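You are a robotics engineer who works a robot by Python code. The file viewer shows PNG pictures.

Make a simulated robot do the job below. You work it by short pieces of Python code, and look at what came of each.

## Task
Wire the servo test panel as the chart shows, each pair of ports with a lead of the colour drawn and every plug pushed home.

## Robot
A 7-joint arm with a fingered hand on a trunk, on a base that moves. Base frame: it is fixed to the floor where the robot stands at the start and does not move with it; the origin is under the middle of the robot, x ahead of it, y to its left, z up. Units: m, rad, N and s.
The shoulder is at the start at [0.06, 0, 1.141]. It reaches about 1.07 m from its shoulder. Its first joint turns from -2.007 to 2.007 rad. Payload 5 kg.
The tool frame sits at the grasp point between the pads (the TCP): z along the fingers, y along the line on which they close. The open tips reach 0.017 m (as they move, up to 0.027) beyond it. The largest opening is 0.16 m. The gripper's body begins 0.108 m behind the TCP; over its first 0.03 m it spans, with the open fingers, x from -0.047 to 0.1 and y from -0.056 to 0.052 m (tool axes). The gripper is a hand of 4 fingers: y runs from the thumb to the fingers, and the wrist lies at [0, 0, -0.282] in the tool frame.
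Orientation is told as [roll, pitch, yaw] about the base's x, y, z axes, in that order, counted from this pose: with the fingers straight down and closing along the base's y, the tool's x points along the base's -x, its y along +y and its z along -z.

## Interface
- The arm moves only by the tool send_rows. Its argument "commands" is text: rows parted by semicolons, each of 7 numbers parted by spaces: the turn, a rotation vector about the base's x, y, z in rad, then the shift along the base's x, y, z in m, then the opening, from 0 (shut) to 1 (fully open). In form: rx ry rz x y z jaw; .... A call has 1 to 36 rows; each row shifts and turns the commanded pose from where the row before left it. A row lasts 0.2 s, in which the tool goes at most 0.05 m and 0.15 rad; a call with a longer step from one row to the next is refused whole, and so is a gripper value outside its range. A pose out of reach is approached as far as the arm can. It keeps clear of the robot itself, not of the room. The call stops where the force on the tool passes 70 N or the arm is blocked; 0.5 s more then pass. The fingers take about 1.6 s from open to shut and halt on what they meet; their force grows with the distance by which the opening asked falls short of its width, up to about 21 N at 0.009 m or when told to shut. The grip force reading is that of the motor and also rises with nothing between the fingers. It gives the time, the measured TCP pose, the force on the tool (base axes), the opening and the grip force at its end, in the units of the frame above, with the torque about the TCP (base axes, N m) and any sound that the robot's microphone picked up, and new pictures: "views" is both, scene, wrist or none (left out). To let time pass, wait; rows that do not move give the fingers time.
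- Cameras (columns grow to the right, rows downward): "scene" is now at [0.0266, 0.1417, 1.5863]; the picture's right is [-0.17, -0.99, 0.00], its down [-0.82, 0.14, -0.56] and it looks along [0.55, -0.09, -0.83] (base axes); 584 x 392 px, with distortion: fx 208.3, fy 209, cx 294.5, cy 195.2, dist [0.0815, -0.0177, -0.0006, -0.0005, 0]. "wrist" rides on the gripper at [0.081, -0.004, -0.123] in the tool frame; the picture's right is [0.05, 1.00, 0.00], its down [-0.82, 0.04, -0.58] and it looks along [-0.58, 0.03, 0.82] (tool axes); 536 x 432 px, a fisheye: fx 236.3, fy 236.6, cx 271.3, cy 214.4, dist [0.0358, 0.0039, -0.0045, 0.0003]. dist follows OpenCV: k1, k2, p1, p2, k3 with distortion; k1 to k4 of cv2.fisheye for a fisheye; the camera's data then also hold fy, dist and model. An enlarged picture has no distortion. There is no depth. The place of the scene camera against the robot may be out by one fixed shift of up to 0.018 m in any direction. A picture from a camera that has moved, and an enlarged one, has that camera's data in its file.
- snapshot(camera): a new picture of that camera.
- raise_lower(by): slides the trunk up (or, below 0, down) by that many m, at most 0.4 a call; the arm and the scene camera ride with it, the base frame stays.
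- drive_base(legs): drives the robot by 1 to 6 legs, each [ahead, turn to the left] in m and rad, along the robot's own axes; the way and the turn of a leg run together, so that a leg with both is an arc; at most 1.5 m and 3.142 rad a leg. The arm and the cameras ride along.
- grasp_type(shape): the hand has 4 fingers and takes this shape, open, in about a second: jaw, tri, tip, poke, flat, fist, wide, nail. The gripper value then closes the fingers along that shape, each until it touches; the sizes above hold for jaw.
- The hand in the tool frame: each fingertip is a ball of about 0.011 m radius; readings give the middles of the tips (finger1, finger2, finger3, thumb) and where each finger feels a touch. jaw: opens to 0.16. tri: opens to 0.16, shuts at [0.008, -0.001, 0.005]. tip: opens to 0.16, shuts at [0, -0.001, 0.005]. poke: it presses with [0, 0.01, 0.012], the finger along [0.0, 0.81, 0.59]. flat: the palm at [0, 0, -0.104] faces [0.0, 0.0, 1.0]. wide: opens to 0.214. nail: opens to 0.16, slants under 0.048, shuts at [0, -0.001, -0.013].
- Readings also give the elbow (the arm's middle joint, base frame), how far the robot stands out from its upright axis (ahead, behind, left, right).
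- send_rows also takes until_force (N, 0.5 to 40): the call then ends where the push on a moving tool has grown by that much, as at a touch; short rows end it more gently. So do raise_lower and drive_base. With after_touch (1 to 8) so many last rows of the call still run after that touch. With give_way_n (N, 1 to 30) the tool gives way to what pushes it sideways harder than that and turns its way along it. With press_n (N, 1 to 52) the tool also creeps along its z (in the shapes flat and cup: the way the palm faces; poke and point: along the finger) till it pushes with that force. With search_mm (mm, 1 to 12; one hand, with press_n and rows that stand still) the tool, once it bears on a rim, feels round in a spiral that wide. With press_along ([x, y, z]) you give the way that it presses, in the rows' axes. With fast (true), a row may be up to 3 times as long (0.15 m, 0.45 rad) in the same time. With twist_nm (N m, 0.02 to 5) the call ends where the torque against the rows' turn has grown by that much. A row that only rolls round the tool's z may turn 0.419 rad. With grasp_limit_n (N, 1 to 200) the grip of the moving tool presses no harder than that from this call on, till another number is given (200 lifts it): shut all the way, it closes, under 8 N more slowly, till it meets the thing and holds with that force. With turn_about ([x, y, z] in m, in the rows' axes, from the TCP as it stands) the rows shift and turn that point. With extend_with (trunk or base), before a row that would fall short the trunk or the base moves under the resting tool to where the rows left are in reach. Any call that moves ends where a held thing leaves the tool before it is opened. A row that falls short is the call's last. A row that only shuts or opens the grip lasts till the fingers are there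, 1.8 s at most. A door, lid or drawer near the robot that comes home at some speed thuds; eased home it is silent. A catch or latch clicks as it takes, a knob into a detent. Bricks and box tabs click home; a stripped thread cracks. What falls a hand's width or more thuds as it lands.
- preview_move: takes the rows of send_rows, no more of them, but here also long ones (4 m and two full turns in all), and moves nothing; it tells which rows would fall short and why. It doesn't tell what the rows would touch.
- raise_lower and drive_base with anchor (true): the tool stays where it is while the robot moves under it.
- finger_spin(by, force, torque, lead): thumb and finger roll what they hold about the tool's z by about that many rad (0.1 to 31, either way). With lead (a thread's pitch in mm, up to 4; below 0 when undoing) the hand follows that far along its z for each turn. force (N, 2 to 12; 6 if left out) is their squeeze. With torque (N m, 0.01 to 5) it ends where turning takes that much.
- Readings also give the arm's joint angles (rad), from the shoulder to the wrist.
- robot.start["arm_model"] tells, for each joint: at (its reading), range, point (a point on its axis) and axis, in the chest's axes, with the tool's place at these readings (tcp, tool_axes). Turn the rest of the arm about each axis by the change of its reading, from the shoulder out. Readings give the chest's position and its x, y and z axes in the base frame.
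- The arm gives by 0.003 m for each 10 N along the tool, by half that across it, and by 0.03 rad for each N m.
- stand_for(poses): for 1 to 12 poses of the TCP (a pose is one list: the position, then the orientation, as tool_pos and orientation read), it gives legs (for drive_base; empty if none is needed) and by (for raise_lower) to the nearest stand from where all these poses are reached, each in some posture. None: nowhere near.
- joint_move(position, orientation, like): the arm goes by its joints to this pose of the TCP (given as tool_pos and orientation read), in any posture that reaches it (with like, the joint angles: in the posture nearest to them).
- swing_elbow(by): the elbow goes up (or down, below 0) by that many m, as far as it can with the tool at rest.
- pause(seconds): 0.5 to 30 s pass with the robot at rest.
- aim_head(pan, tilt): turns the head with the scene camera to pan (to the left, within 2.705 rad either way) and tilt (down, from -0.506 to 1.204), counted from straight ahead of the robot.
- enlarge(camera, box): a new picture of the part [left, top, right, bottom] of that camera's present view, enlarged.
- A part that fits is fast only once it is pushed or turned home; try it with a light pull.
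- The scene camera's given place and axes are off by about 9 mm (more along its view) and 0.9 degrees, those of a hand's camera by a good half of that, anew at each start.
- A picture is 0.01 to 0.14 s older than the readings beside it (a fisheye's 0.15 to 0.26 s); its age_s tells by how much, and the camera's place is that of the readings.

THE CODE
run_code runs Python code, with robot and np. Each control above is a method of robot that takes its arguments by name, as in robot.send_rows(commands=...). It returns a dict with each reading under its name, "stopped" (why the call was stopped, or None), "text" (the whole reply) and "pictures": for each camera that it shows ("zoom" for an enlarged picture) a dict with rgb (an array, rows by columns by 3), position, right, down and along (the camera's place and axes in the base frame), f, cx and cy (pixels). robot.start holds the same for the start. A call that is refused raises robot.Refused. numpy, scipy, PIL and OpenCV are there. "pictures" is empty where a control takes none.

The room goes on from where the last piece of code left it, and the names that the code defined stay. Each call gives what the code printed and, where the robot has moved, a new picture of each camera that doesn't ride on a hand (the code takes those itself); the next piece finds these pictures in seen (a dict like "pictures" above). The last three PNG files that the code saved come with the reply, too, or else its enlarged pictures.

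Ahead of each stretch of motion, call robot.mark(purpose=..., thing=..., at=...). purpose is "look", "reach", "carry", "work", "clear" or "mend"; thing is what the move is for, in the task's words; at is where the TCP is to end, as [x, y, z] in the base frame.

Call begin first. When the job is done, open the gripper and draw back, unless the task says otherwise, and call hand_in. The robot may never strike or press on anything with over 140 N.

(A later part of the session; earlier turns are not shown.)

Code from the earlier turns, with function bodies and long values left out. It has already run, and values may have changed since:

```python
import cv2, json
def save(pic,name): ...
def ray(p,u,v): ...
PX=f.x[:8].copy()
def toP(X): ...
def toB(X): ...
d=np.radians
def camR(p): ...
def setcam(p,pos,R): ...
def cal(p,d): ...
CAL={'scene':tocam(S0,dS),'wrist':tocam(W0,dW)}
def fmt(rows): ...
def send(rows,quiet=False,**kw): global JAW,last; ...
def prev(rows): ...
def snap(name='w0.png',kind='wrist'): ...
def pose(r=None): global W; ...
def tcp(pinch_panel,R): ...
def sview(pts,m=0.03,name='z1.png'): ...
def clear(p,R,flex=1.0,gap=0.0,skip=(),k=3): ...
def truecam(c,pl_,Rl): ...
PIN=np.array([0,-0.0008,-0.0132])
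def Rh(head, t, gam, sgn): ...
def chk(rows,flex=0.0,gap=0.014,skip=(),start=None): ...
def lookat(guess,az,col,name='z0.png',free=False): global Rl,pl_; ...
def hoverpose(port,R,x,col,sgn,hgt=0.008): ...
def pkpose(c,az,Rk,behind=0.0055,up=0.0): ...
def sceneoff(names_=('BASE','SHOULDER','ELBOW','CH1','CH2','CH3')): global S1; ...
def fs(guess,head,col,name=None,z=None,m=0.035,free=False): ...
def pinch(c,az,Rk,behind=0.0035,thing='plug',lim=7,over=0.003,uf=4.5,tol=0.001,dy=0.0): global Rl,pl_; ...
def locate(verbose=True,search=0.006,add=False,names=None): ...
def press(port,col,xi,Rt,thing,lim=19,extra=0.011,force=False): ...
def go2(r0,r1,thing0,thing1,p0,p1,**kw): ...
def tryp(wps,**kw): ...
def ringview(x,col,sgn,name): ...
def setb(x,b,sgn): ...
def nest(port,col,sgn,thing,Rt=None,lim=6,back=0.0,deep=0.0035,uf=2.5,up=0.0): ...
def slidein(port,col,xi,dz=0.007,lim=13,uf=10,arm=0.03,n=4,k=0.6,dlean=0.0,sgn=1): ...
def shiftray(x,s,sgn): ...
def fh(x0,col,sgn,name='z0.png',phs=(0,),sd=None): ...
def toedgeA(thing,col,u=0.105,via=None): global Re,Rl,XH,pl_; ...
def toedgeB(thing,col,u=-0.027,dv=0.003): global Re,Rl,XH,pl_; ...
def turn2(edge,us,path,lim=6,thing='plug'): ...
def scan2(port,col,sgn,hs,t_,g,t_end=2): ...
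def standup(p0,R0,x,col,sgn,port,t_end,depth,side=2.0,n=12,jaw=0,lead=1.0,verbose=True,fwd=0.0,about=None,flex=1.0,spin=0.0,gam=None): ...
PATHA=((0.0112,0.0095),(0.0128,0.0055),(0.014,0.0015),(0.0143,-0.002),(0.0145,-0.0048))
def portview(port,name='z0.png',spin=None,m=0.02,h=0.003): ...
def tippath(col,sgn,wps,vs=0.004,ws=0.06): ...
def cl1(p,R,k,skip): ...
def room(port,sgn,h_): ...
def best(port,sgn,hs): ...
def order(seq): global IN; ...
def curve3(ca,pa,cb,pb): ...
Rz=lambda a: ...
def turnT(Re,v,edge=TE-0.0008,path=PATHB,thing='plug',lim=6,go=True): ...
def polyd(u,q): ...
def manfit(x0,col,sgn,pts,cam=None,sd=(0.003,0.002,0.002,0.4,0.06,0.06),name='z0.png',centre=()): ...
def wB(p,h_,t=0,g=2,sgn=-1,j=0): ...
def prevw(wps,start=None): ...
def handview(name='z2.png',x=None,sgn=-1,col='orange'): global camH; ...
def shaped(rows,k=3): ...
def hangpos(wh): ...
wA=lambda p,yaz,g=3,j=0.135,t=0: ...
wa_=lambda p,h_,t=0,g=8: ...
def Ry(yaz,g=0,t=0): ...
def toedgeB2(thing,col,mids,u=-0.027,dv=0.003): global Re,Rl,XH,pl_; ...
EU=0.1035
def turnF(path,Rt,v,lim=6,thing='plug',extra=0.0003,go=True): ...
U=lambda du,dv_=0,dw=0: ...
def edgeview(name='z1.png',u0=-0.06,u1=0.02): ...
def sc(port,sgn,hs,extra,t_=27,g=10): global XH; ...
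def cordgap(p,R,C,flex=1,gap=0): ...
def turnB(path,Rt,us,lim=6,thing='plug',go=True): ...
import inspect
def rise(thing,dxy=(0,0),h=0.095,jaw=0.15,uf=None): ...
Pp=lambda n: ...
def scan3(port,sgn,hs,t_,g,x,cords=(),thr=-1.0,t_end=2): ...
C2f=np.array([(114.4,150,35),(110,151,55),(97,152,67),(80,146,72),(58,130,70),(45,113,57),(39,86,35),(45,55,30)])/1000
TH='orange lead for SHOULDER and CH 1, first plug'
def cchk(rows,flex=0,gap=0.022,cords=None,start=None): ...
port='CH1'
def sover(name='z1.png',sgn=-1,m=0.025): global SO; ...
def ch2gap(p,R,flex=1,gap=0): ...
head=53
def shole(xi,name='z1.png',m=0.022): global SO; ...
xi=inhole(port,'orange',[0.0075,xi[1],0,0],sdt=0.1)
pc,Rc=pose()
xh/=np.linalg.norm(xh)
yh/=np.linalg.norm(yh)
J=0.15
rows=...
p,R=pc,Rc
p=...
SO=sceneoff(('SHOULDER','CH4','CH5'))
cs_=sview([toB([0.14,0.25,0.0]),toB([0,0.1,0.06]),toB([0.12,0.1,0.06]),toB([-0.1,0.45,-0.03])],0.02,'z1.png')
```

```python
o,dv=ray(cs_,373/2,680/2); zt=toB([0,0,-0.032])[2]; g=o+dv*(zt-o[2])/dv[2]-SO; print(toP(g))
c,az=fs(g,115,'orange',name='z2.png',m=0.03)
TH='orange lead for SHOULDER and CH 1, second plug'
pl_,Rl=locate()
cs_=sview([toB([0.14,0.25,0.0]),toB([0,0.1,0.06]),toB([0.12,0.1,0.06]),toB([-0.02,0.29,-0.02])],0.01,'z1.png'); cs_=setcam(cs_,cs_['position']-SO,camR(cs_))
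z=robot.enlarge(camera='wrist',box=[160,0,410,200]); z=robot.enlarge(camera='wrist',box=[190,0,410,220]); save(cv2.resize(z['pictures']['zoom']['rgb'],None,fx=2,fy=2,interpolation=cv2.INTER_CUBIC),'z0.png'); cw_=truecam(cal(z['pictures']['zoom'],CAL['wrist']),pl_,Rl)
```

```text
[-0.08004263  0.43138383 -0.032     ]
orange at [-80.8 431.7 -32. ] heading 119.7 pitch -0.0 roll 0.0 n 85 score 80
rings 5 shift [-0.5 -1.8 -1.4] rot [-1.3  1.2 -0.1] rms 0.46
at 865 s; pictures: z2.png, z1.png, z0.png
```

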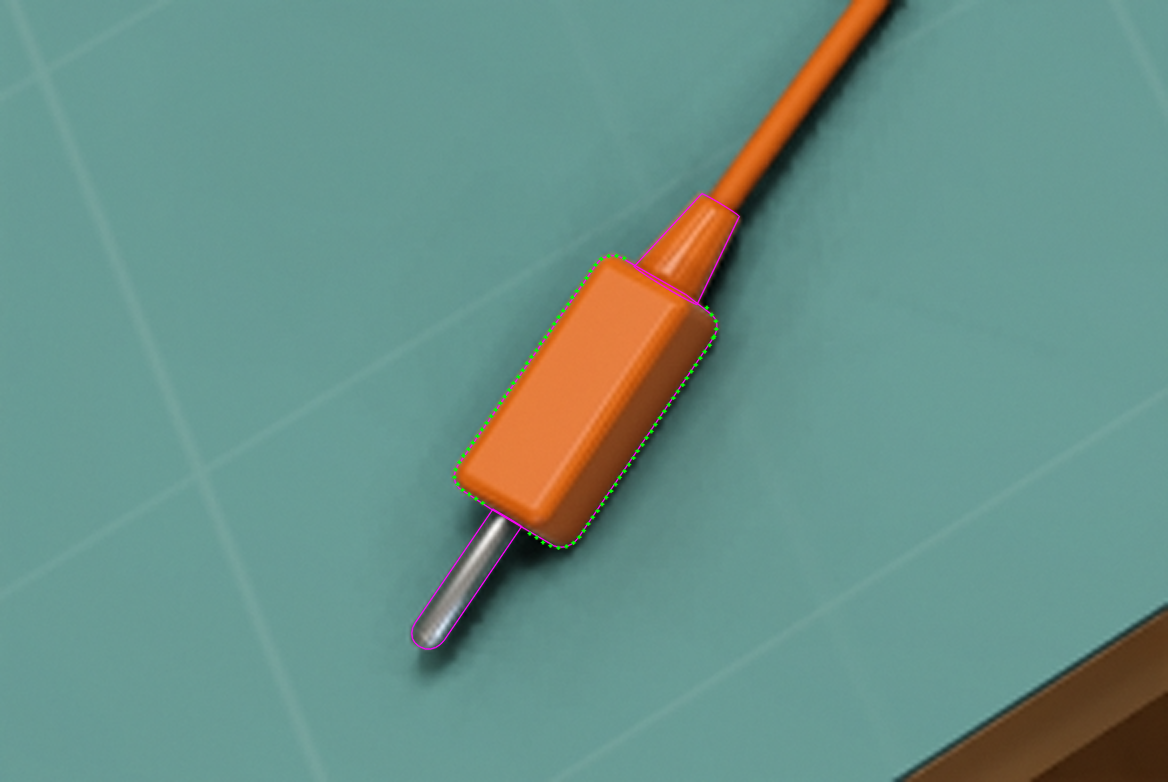

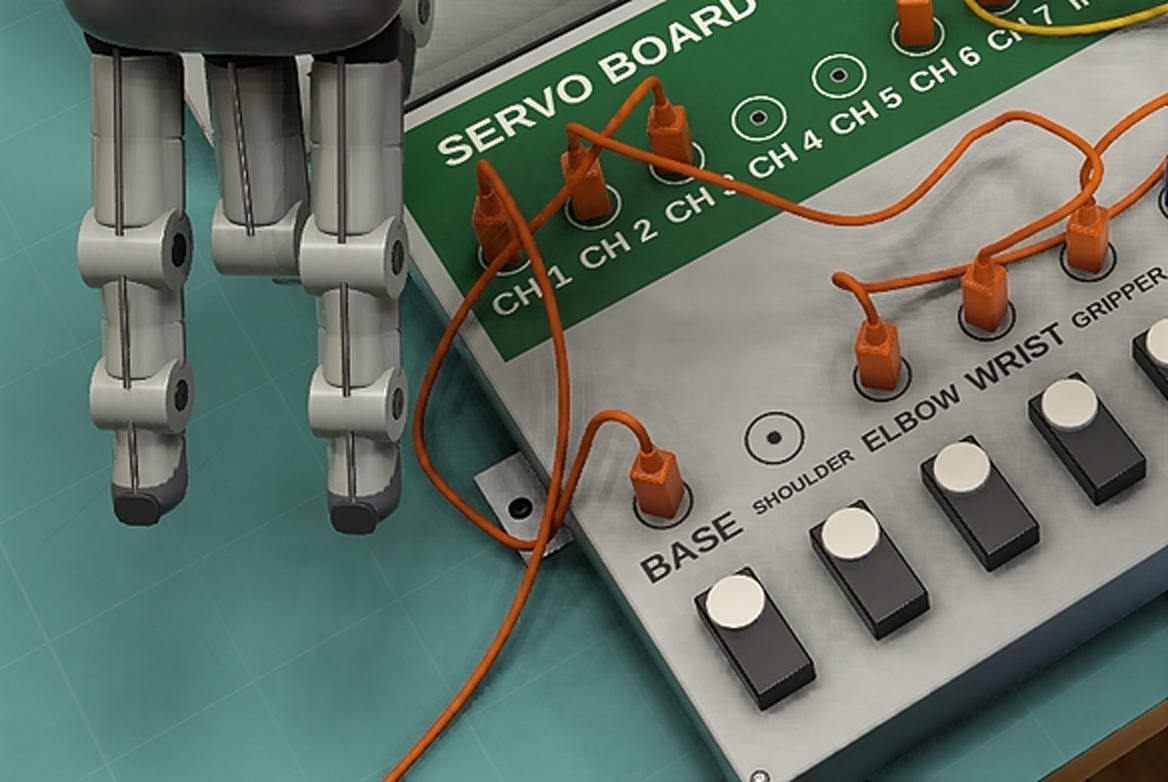

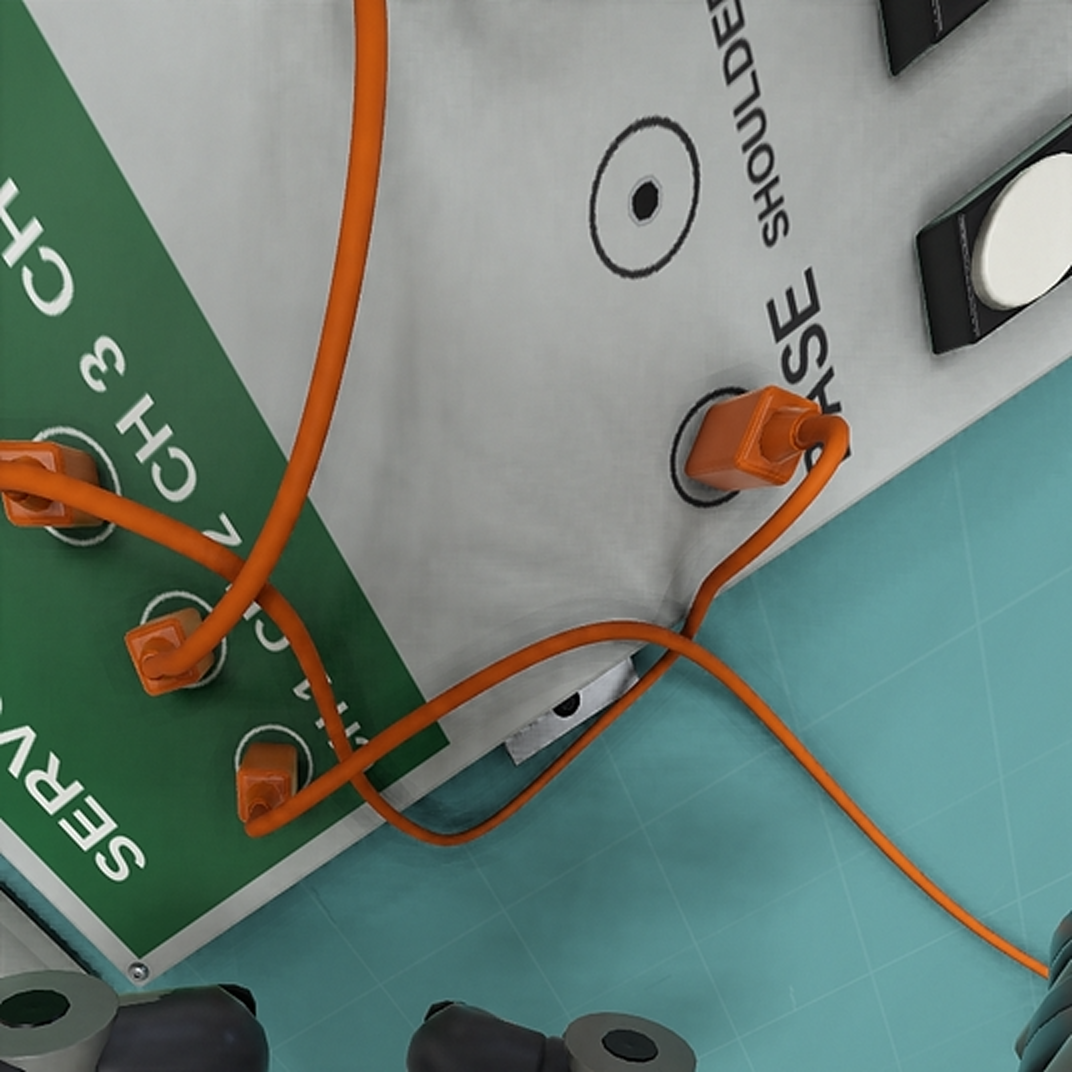

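```python
print('CH3 cord'); wp=[(5,475),(120,515),(230,565),(290,620),(325,700),(350,770),(400,820),(450,840),(520,805),(600,725),(670,665),(700,605),(760,540),(820,470),(838,435)]
C3=curve3(cs_,[(645,85),(610,130),(570,185),(520,238),(470,300),(432,370),(418,430),(440,490),(500,535),(570,495),(590,440),(610,415),(640,430)],cw_,wp[:8])
C3b=curve3(cs_,[(440,490),(500,535),(570,495),(590,440),(610,415),(640,430)],cw_,wp[7:])
print('own'); C1=curve3(cs_,[(490,168),(520,225),(548,300),(563,400),(555,500),(530,580),(480,675),(420,750)],cw_,[(255,828),(340,775),(430,715),(540,655),(620,630),(690,650),(760,710),(850,810),(950,905),(1045,972)])
hk=np.degrees(az-PX[3]); Rk=Rh(hk,0,3,1); pk=pkpose(c,az,Rk,0.004,0.016)
wps=[wA([0.07,0.28,0.105],125),wA([-0.03,0.38,0.075],62),wA([-0.077,0.427,0.025],32),(pk,Rk,0.135)]
r1=tryp(wps,jaw0=0.15,ws=0.135); chk(r1)
```

```text
CH3 cord
(645, 85) [106. 123.  59.] 0.0
(610, 130) [ 91. 143.  67.] 0.0
(570, 185) [ 87. 162.  56.] 0.1
(520, 238) [ 93. 181.  34.] 0.0
(470, 300) [ 95. 203.  13.] 0.1
(432, 370) [ 88. 224.  -4.] 0.0
(418, 430) [ 92. 235. -38.] 0.0
(440, 490) [ 109.  235. -111.] 0.0
(500, 535) [ 118.  221. -179.] 0.2
(570, 495) [ 110.  191. -165.] 0.2
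(590, 440) [ 105.  178. -125.] 0.0
(610, 415) [ 102.  168. -111.] 0.2
(640, 430) [ 106.  158. -139.] 0.2
(440, 490) [ 64. 239. -34.] 0.1
(500, 535) [ 36. 231. -30.] 0.0
(570, 495) [ 16. 208.   6.] 0.0
(590, 440) [ 15. 197.  33.] 0.0
(610, 415) [ 10. 190.  47.] 0.0
(640, 430) [  1. 185.  46.] 0.4
own
(490, 168) [ 50. 192. 135.] 0.1
(520, 225) [ 83. 182.  55.] 0.0
(548, 300) [ 59. 186.  46.] 0.0
(563, 400) [ 36. 197.  25.] 0.0
(555, 500) [ 21. 212.  -2.] 0.0
(530, 580) [  9. 231. -17.] 0.1
(480, 675) [ -5. 258. -31.] 0.2
(420, 750) [ 173.  286. -422.] 0.2
20 every row is in reach

n 20 clear [('nail/table', 12.3), ('nail/table', 25.7), ('nail/CH1', 47.3)] end nail/table 12.3
at 865 s; pictures: scene
```

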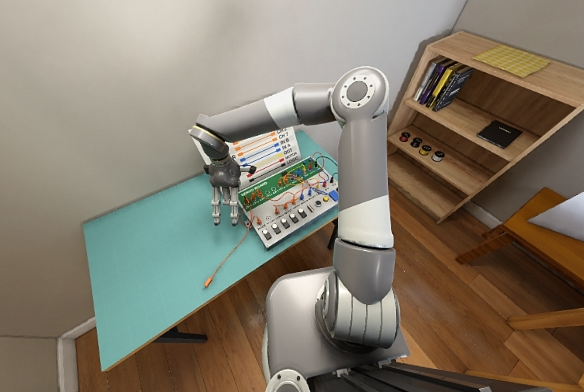

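```python
C3f=np.array([(114.4,117,35),(112,119,50),(106,123,59),(91,143,67),(87,162,56),(93,181,34),(95,203,13),(88,224,-6),(80,236,-25),(64,239,-33),(36,231,-30),(22,216,-10),(16,208,6),(15,197,33),(10,190,47),(2,185,46),(0,185,36)])/1000
CORDS=(('c3',C3f),('c2',C2f))
robot.mark(purpose='reach',thing=TH,at=list(pk))
send(r1)
c,az,_,_=lookat(c,az,'orange'); snap('w0.png')
```

```text
stop:  | t 869.6 TCP [-0.0778  0.4297 -0.0224] F [-0.5  0.2  0.2] M [0.   0.01 0.03] gap 0.0228 grip 0.1 q [-0.26  0.85  1.02  2.21 -1.44  0.89  0.94]
   mean force: [0.23, -0.04, -0.05] | stops so far: 1, the hardest at 75 N
rings 5 shift [0.  0.2 0.4] rot [-1.  -1.2 -2.2] rms 0.32
orange at [-81.4 430.2 -32. ] heading 119.9 pitch 0.0 roll -0.0 n 180 score 160
at 870 s; pictures: scene, z0.png, w0.png
```

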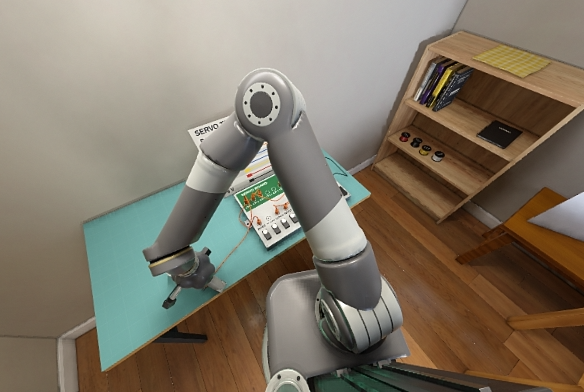

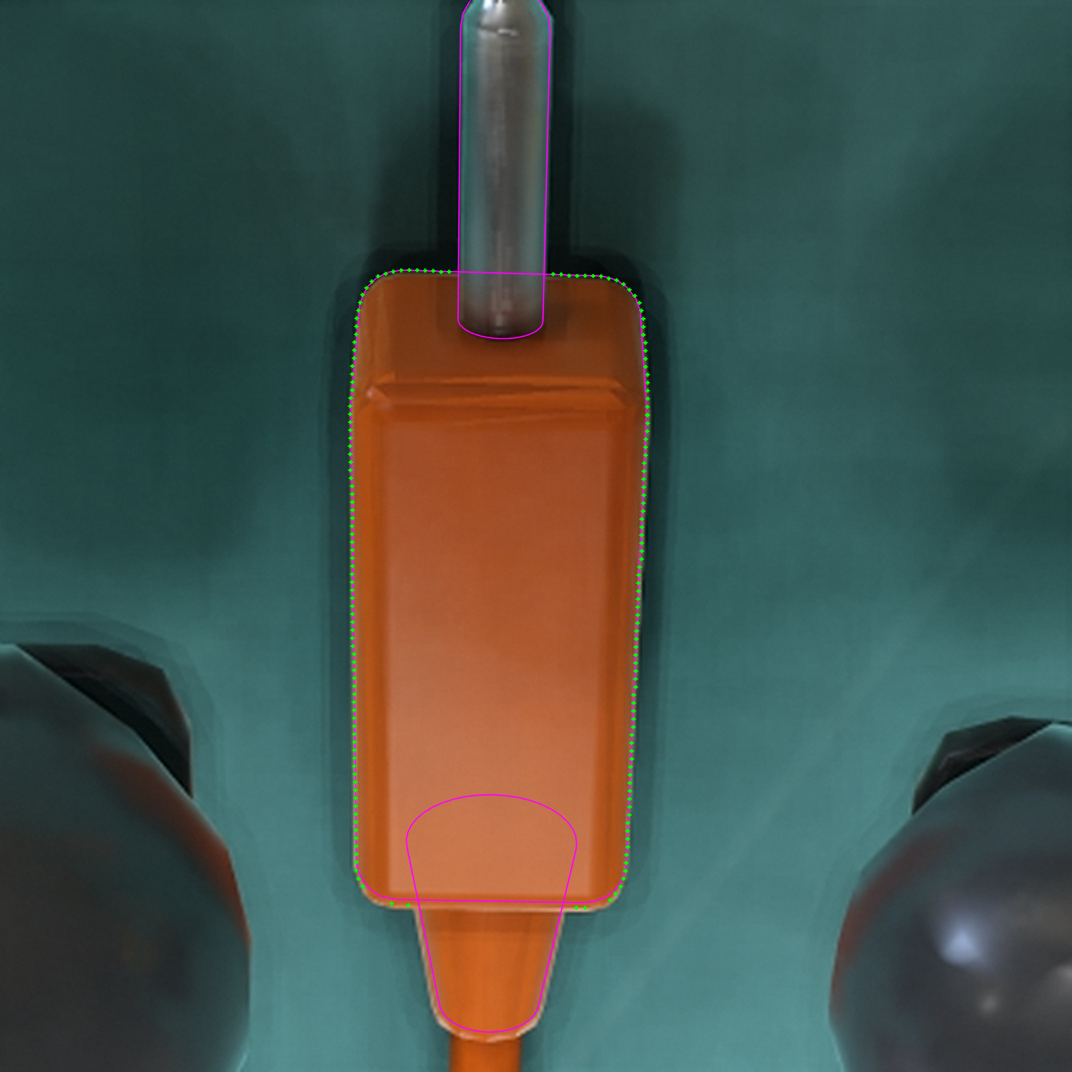

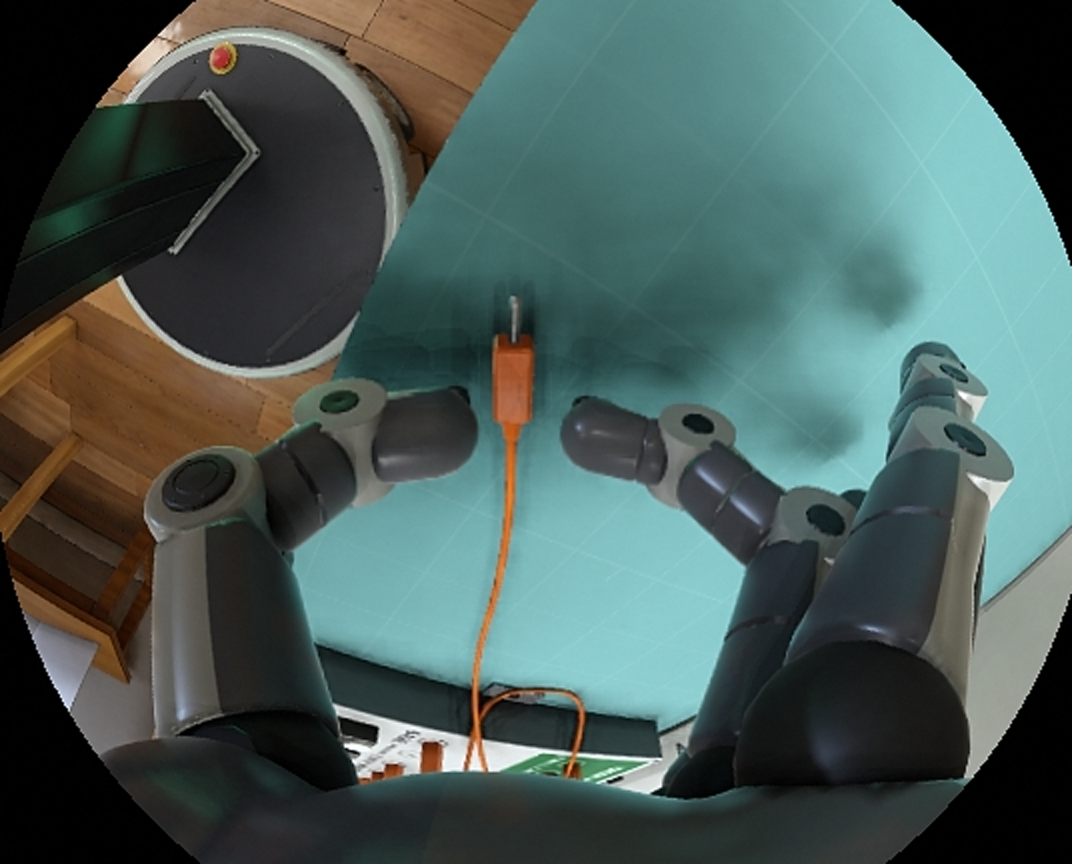

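```python
Rk=Rh(np.degrees(az-PX[3]),0,3,1)
ok=pinch(c,az,Rk,0.0039,TH,tol=0.0035)
if ok: XH=fh([0.004,0,0.005,0,0,0],'orange',1)
snap('w0.png')
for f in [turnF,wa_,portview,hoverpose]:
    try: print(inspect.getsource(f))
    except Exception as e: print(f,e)
print(PATHA)
```

```text
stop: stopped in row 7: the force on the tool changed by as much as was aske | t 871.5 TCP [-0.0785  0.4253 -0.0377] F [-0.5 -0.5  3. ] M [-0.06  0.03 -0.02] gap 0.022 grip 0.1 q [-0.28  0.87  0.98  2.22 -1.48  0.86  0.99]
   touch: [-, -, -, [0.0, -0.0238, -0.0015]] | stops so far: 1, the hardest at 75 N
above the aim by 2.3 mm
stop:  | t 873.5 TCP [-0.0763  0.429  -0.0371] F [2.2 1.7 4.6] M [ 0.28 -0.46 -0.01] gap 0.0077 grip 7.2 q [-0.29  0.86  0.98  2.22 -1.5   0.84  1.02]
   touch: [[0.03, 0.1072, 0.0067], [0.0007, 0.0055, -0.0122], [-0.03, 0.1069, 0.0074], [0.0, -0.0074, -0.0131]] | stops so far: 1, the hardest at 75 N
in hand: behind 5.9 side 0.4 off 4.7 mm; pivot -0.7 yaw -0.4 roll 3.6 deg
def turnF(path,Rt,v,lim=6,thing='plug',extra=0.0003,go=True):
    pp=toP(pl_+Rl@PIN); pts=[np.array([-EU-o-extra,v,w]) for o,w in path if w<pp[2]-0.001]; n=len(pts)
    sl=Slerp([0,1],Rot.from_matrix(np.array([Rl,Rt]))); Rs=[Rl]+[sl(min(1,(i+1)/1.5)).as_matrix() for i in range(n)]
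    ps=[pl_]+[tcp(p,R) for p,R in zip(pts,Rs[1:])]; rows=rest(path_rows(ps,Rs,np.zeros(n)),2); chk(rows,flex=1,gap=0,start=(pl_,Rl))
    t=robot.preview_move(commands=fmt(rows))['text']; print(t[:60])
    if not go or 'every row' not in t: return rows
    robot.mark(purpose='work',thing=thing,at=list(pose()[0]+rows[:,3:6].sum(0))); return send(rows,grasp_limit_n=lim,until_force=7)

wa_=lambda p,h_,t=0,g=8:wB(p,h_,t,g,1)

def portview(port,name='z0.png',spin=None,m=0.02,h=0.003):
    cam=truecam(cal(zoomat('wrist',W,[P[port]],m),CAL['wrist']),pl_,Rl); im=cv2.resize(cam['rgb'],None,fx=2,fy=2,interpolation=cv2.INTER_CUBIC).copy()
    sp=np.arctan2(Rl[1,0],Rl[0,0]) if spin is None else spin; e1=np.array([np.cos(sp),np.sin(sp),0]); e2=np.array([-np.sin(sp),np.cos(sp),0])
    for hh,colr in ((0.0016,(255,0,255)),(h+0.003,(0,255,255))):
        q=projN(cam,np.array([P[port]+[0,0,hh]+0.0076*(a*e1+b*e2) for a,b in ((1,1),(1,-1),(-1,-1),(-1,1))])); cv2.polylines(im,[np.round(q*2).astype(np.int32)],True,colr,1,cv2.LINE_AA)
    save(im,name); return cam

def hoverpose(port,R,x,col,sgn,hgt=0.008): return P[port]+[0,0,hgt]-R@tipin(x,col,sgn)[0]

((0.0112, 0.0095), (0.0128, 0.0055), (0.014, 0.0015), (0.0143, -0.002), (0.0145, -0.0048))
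at 874 s; pictures: scene, z0.png, w0.png
```

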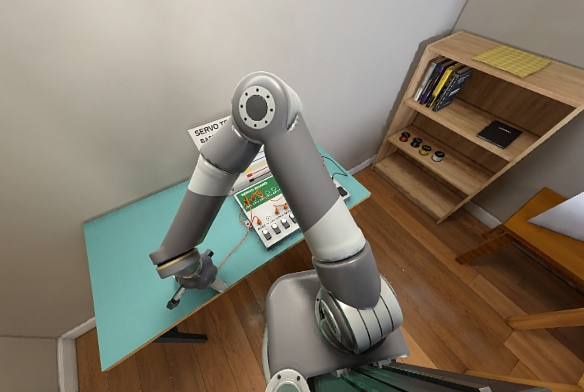

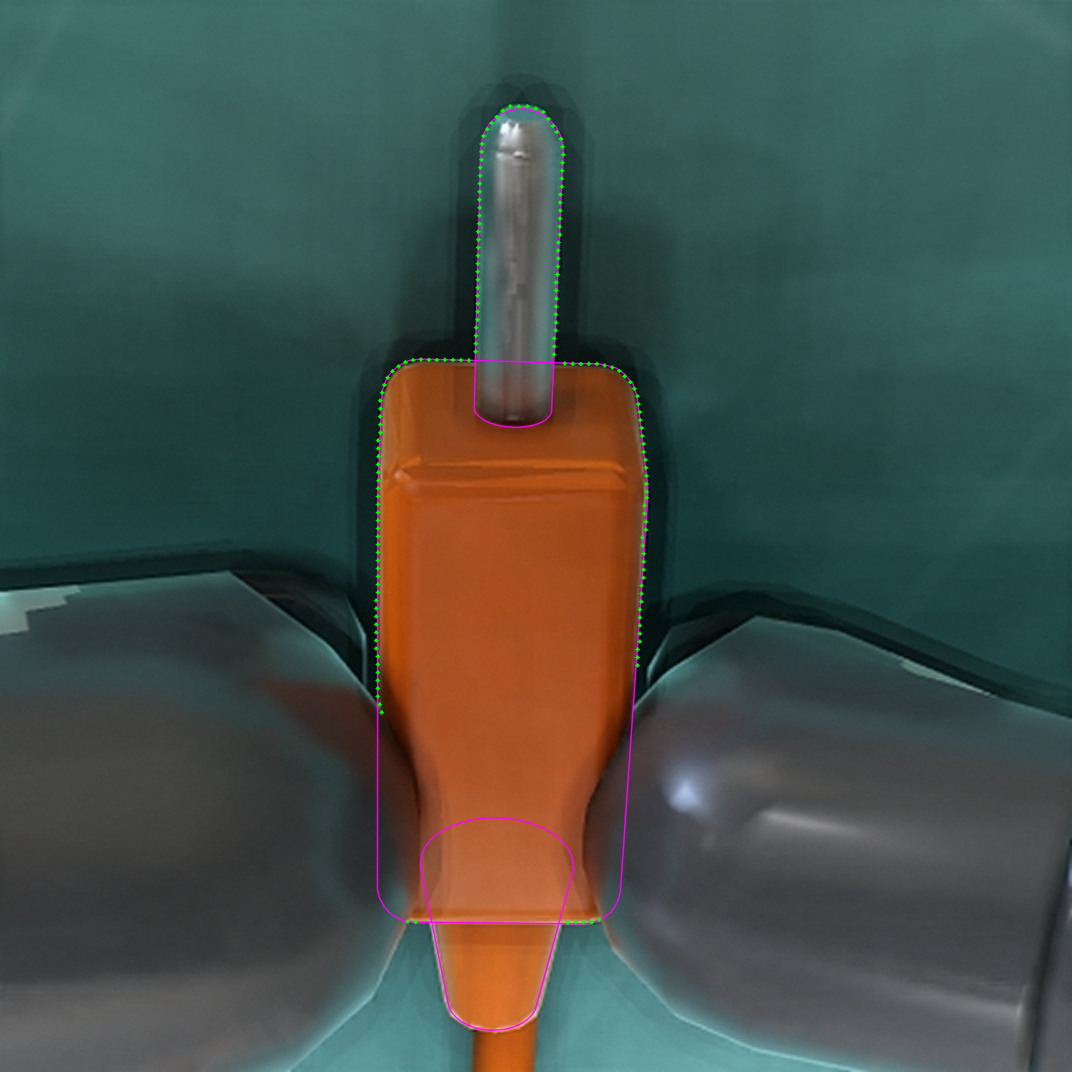

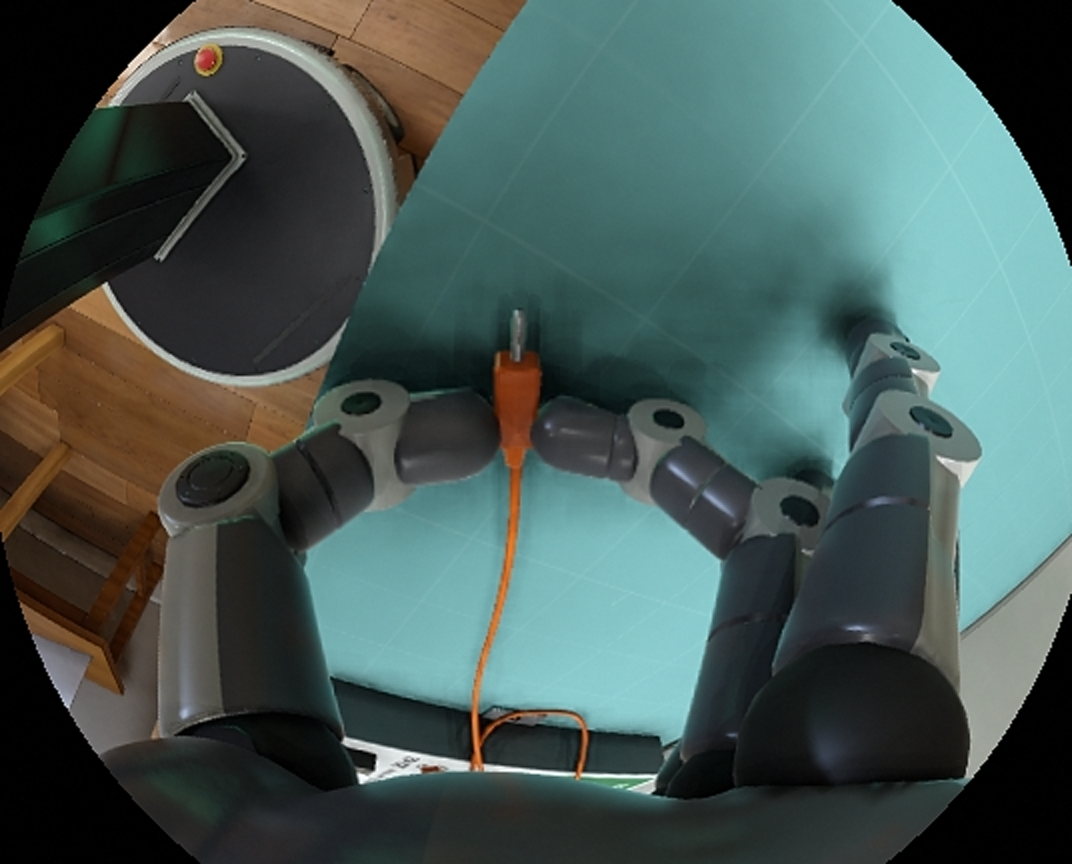

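```python
pc,Rc=pose(); pp=toP(pc+Rc@PIN); Re=Rh(180,-3,8.5,1); pe=tcp([-EU-0.0105,0.141,0.0205],Re)
wps=[wa_(pp+[0,-0.004,0.03],122,0,5),wa_([-0.11,0.33,0.1],142,0,7),wa_([-0.125,0.225,0.13],166,-1,8),wa_([-0.12,0.148,0.09],180,-3,8.5),wa_([-EU-0.0095,0.141,0.034],180,-3,8.5),(pe,Re,0)]
r1=tryp(wps,vs=0.027,ws=0.135); chk(r1,flex=1,gap=0); cchk(r1,1,0)
t=robot.preview_move(commands=fmt(r1))['text']
if t.startswith('every'):
    robot.mark(purpose='carry',thing=TH,at=list(pe))
    send(r1,grasp_limit_n=7); XH=fh(XH,'orange',1); pl_,Rl=locate(); print(toP(pl_+Rl@PIN)); snap('w0.png')
    SO=sceneoff(('CH4','CH5')); cs_=sview([toB([0.14,0.25,0.0]),toB([-0.12,0.1,0.06]),toB([0.12,0.1,0.06]),toB([-0.1,0.3,-0.03])],0.02,'z1.png')
```

```text
21 every row is in reach

n 21 clear [('outer-1/table', 1.3), ('nail/panel', 7.2), ('nail/panel', 15.0)] end nail/panel 7.2
cords {}
stop:  | t 877.8 TCP [-0.1179  0.1421  0.0048] F [ 0.   0.  -0.1] M [-0.   -0.04  0.02] gap 0.0077 grip 6.9 q [ 0.94  0.99  1.36  2.54 -1.5   1.06 -0.91]
   mean force: [-0.28, -0.1, -0.43] | touch: [-, [-0.0004, 0.0045, -0.0121], -, [0.0005, -0.0069, -0.0135]] | stops so far: 1, the hardest at 75 N
in hand: behind 5.2 side 0.3 off 5.6 mm; pivot -0.4 yaw 0.1 roll 2.7 deg
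rings 11 shift [-0.3 -1.1  0.2] rot [ 0.1  0.3 -1.7] rms 0.27
[-0.11898163  0.13790186  0.01748606]
scene off [-0.9  0.2  0. ] 1
at 878 s; pictures: scene, z0.png, w0.png, z1.png
```

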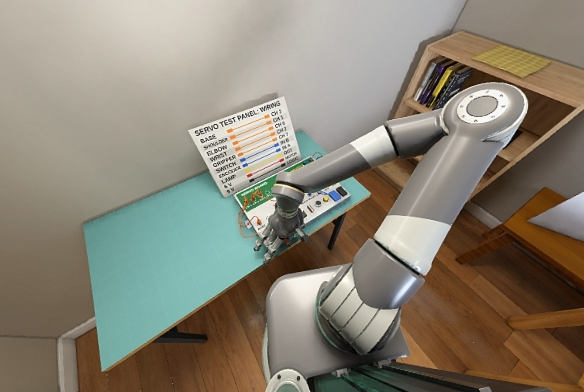

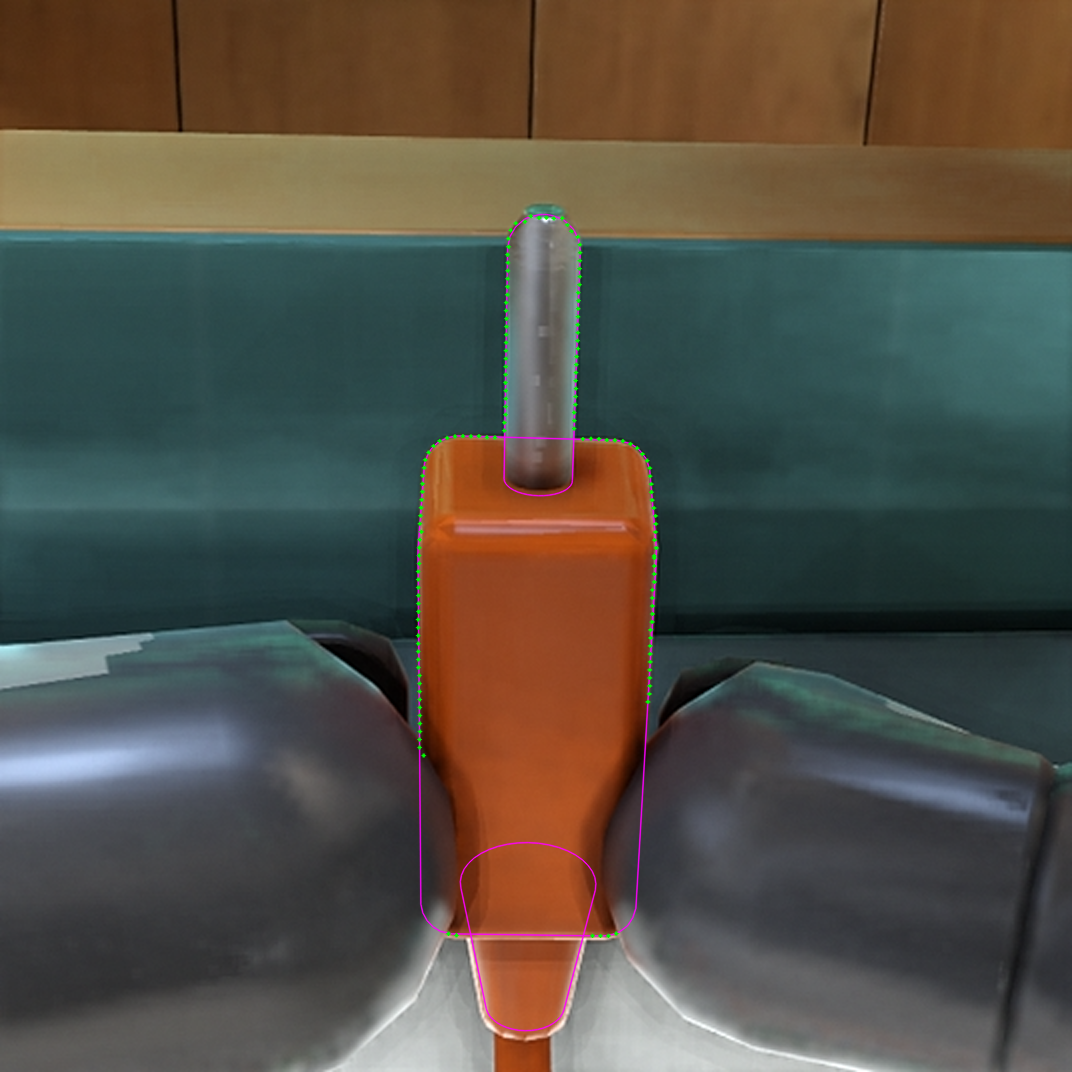

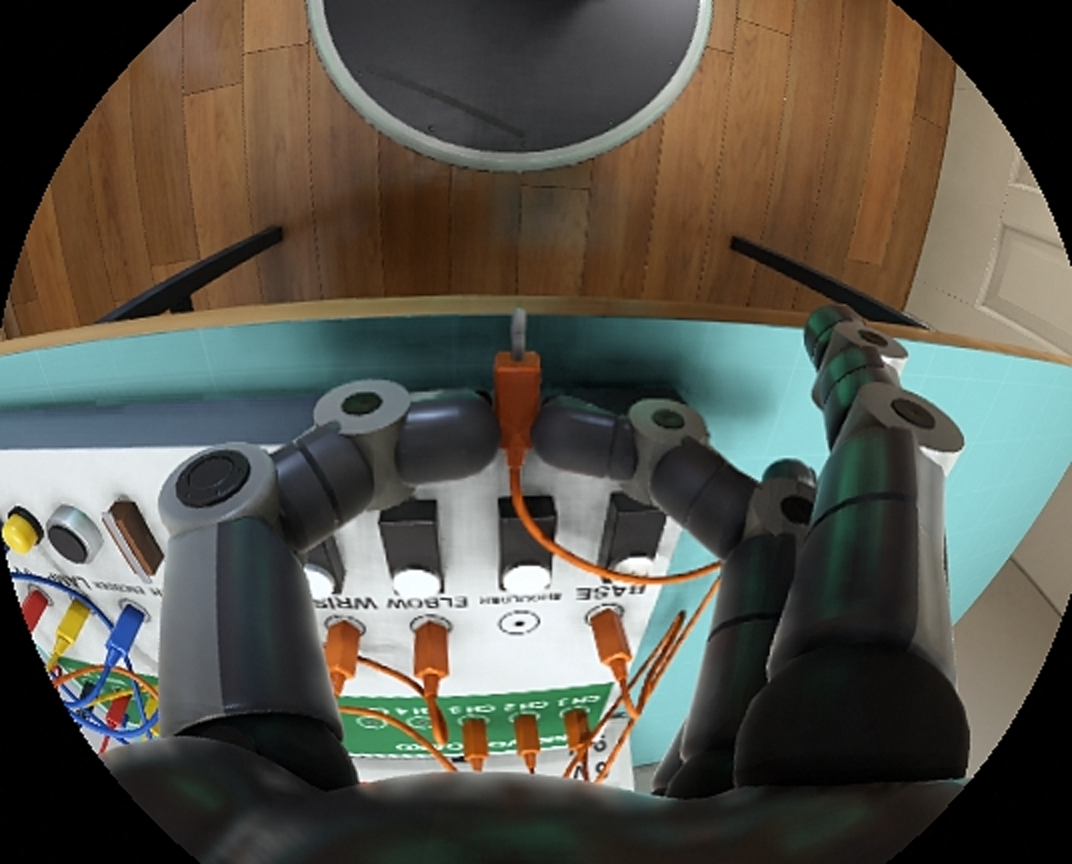

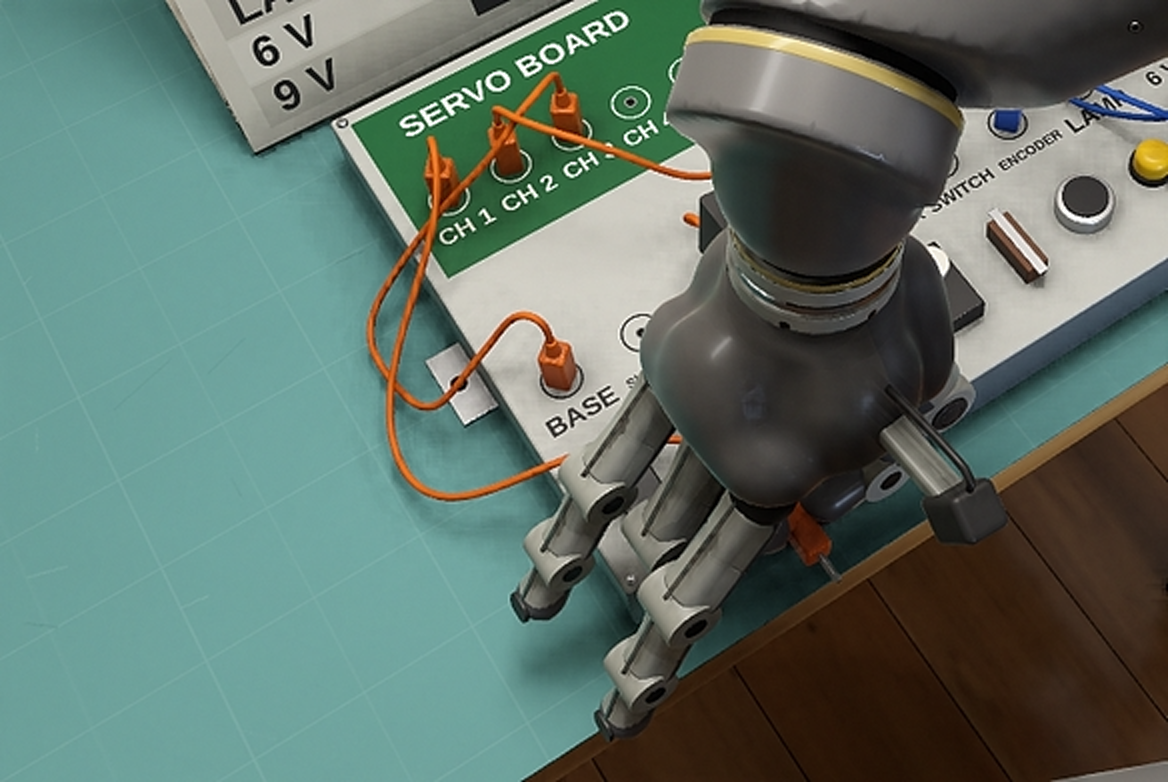

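```python
r=turnF(((0.011,0.0135),)+PATHA[:-1]+((0.0145,-0.0048),),Rh(180,-3,8.5,1),0.1385,thing=TH,extra=0.0001)
XH=fh([0.0048,0,0.0052,d(46),0,d(2)],'orange',1,phs=(-8,0,8)); snap('w0.png')
```

```text
n 8 clear [('thumb/panel', -0.2), ('thumb/panel', 0.8), ('thumb/panel', 1.0)] end thumb/panel 1.0
every row is in reach
fingertips at the last pose, as now be
stop:  | t 879.9 TCP [-0.118   0.1418 -0.0181] F [-1.2  0.9  0.8] M [-0.01  0.   -0.02] gap 0.0067 grip 6.0 q [ 0.9   1.02  1.28  2.53 -1.56  1.01 -0.87]
   mean force: [-1.29, -0.14, 1.38] | touch: [-, [0.0004, 0.0039, -0.0121], -, [0.0007, -0.0076, -0.0102]] | stops so far: 1, the hardest at 75 N
in hand: behind 6.2 side 0.7 off 4.4 mm; pivot 53.0 yaw 3.0 roll 1.9 deg
at 880 s; pictures: scene, z0.png, w0.png
```

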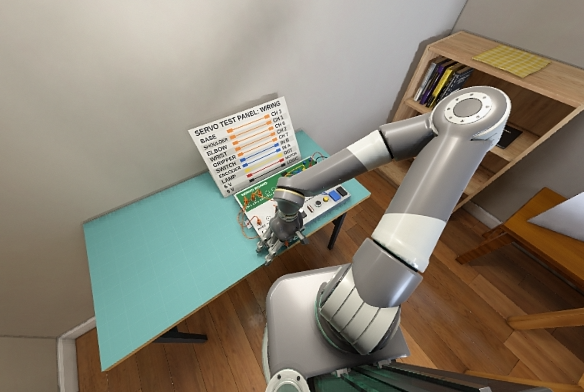

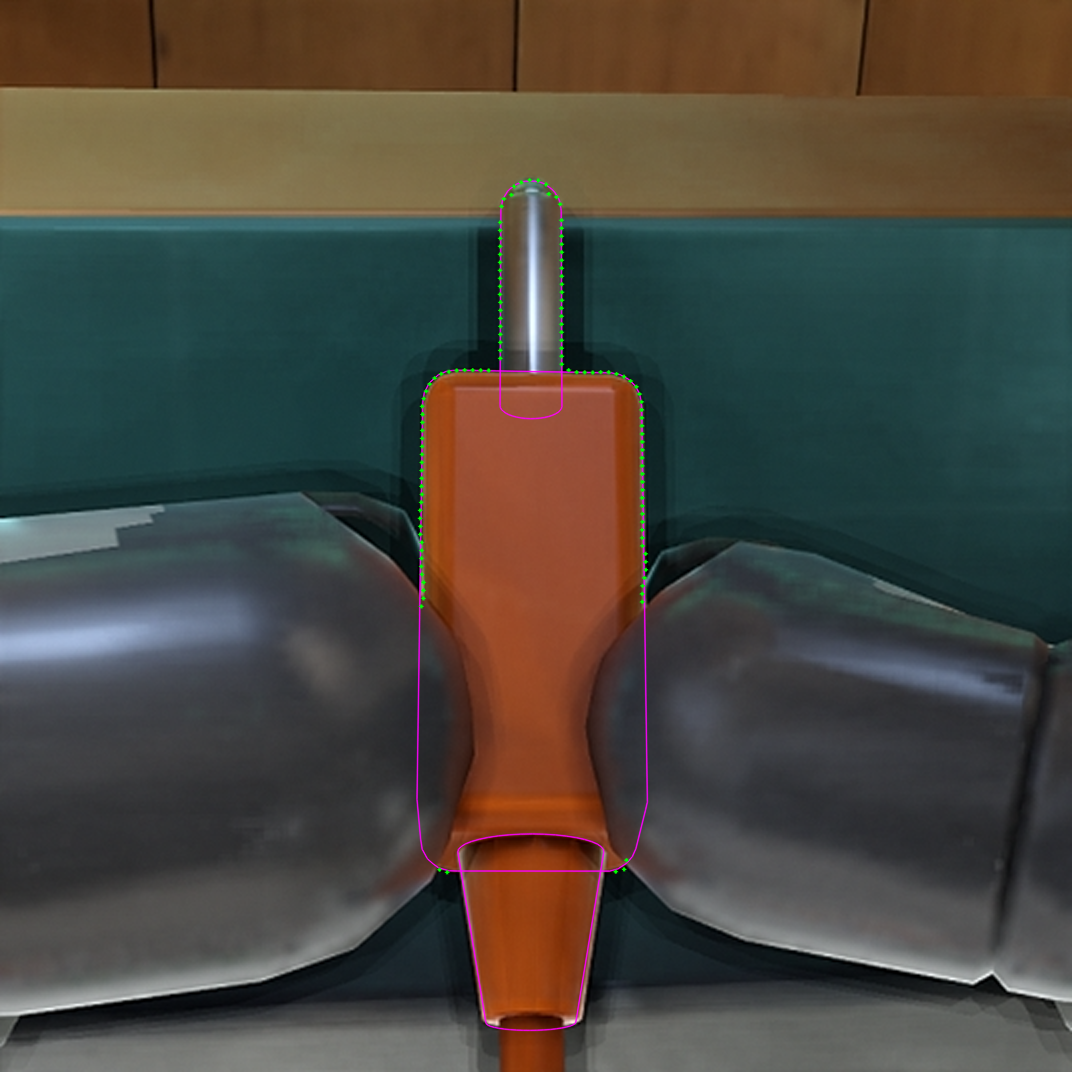

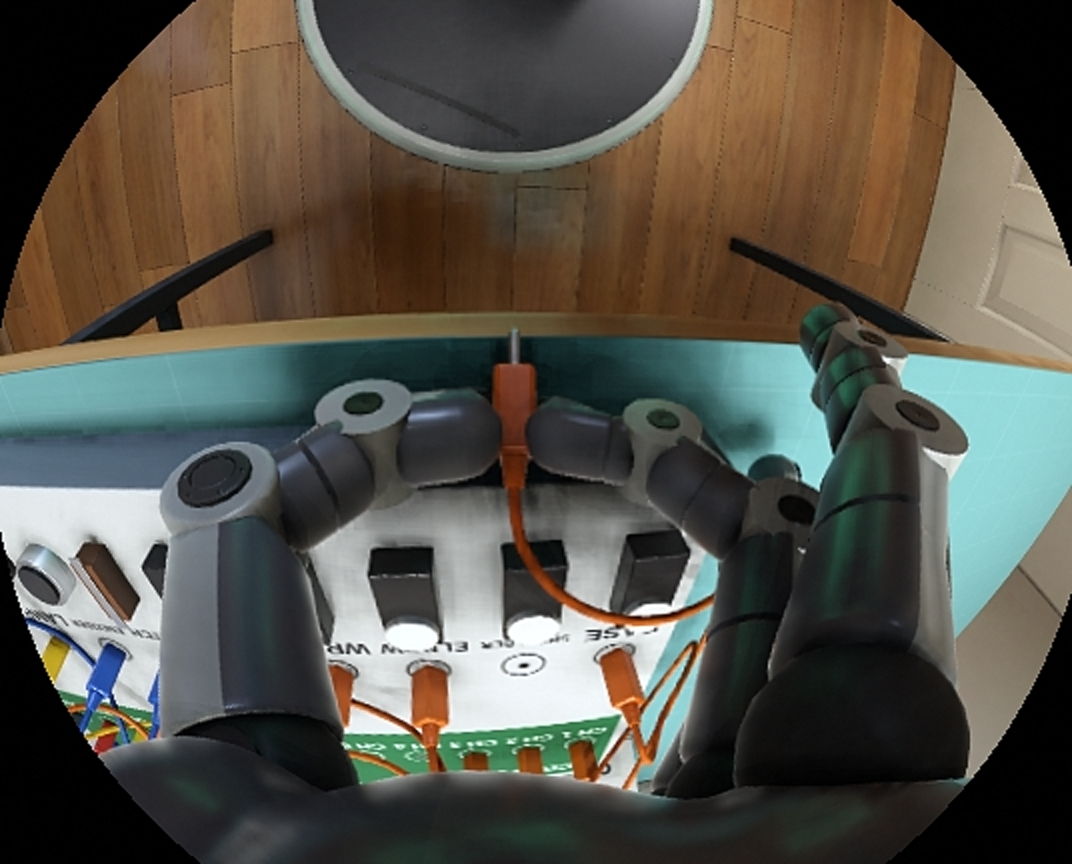

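```python
port='SHOULDER'; XH[3]=d(49)
scan3(port,1,range(135,147,2),25,10,XH,CORDS,thr=-5)
head=141; pc,Rc=pose(); pp=toP(pc+Rc@PIN)
wps=[wa_(pp+[-0.002,0,0.003],180,-4,9),wa_(pp+[-0.003,0,0.028],180,-4,9),wa_([-0.108,0.132,0.1],177,0,9),wa_([-0.07,0.1,0.21],163,8,9),wa_([-0.025,0.075,0.195],148,18,10),wa_([0.0,0.1,0.13],head,25,10)]
r1=tryp(wps,vs=0.027,ws=0.135); chk(r1,flex=1,gap=0); cchk(r1,1,0)
print([round(np.linalg.norm(toP(w[0]+w[1]@PIN)-[0.114,0.182,0.045])*1000) for w in wps])
```

```text
SHOULDER sgn 1 head 135 yaz 45 thumb/parts 3.4 {'c3:outer-1': -5}
SHOULDER sgn 1 head 137 yaz 47 thumb/parts 3.3 {'c3:outer-1': -4}
SHOULDER sgn 1 head 139 yaz 49 thumb/parts 3.8 {'c3:outer-1': -2}
SHOULDER sgn 1 head 141 yaz 51 finger/BASE 3.5 {'c3:finger': 4, 'c3:outer-1': 0}
SHOULDER sgn 1 head 143 yaz 53 finger/BASE 2.2 {'c3:finger': 3, 'c3:outer-1': 1}
SHOULDER sgn 1 head 145 yaz 55 finger/BASE 1.1 {'c3:finger': 1, 'c3:outer-1': 3}
18 every row is in reach

n 18 clear [('thumb/panel', 3.9), ('nail/panel', 14.5), ('thumb/parts', 33.6)] end nail/ELBOW 79.6
cords {}
[243, 240, 234, 260, 231, 164]
at 880 s; pictures: scene
```

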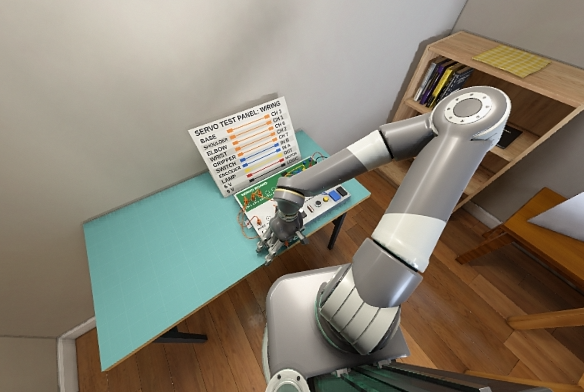

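```python
wps=[wa_(pp+[-0.002,0,0.003],180,-4,9),wa_(pp+[-0.003,0,0.028],180,-4,9),wa_([-0.108,0.132,0.11],177,0,9),wa_([-0.068,0.097,0.228],163,8,9),wa_([-0.025,0.07,0.21],148,18,10),wa_([0.0,0.098,0.135],head,25,10)]
r1=tryp(wps,vs=0.027,ws=0.135); chk(r1,flex=1,gap=0)
t=robot.preview_move(commands=fmt(r1))['text']
if t.startswith('every'):
    robot.mark(purpose='carry',thing=TH,at=list(hoverpose(port,Rh(head,25,10,1),XH,'orange',1,0.016)))
    send(r1,grasp_limit_n=5.5); XH=fh(XH,'orange',1,phs=(-5,0)); snap('w0.png')
    SO=sceneoff(('CH4','CH5','SHOULDER')); cs_=sview([toB([0.14,0.25,0.0]),toB([-0.05,0.05,0.1]),toB([0.12,0.05,0.1]),toB([-0.05,0.28,-0.03])],0.02,'z1.png')
```

```text
19 every row is in reach

n 19 clear [('thumb/panel', 3.9), ('nail/panel', 14.6), ('thumb/parts', 34.2)] end nail/ELBOW 84.8
stop:  | t 884.0 TCP [0.0095 0.0957 0.1228] F [ 0.1  0.5 -0.2] M [-0.02  0.03  0.02] gap 0.0045 grip 5.4 q [ 1.11  0.59  1.68  2.54 -1.68  0.86  0.15]
   mean force: [0.39, -0.15, -0.58] | touch: [-, [-0.0002, 0.0044, -0.0117], -, [-0.0007, -0.0073, -0.0121]] | stops so far: 1, the hardest at 75 N
in hand: behind 6.7 side 0.1 off 6.4 mm; pivot 46.3 yaw 3.5 roll 1.2 deg
scene off [-0.7  0.3  0. ] 1
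at 884 s; pictures: scene, z0.png, w0.png, z1.png
```

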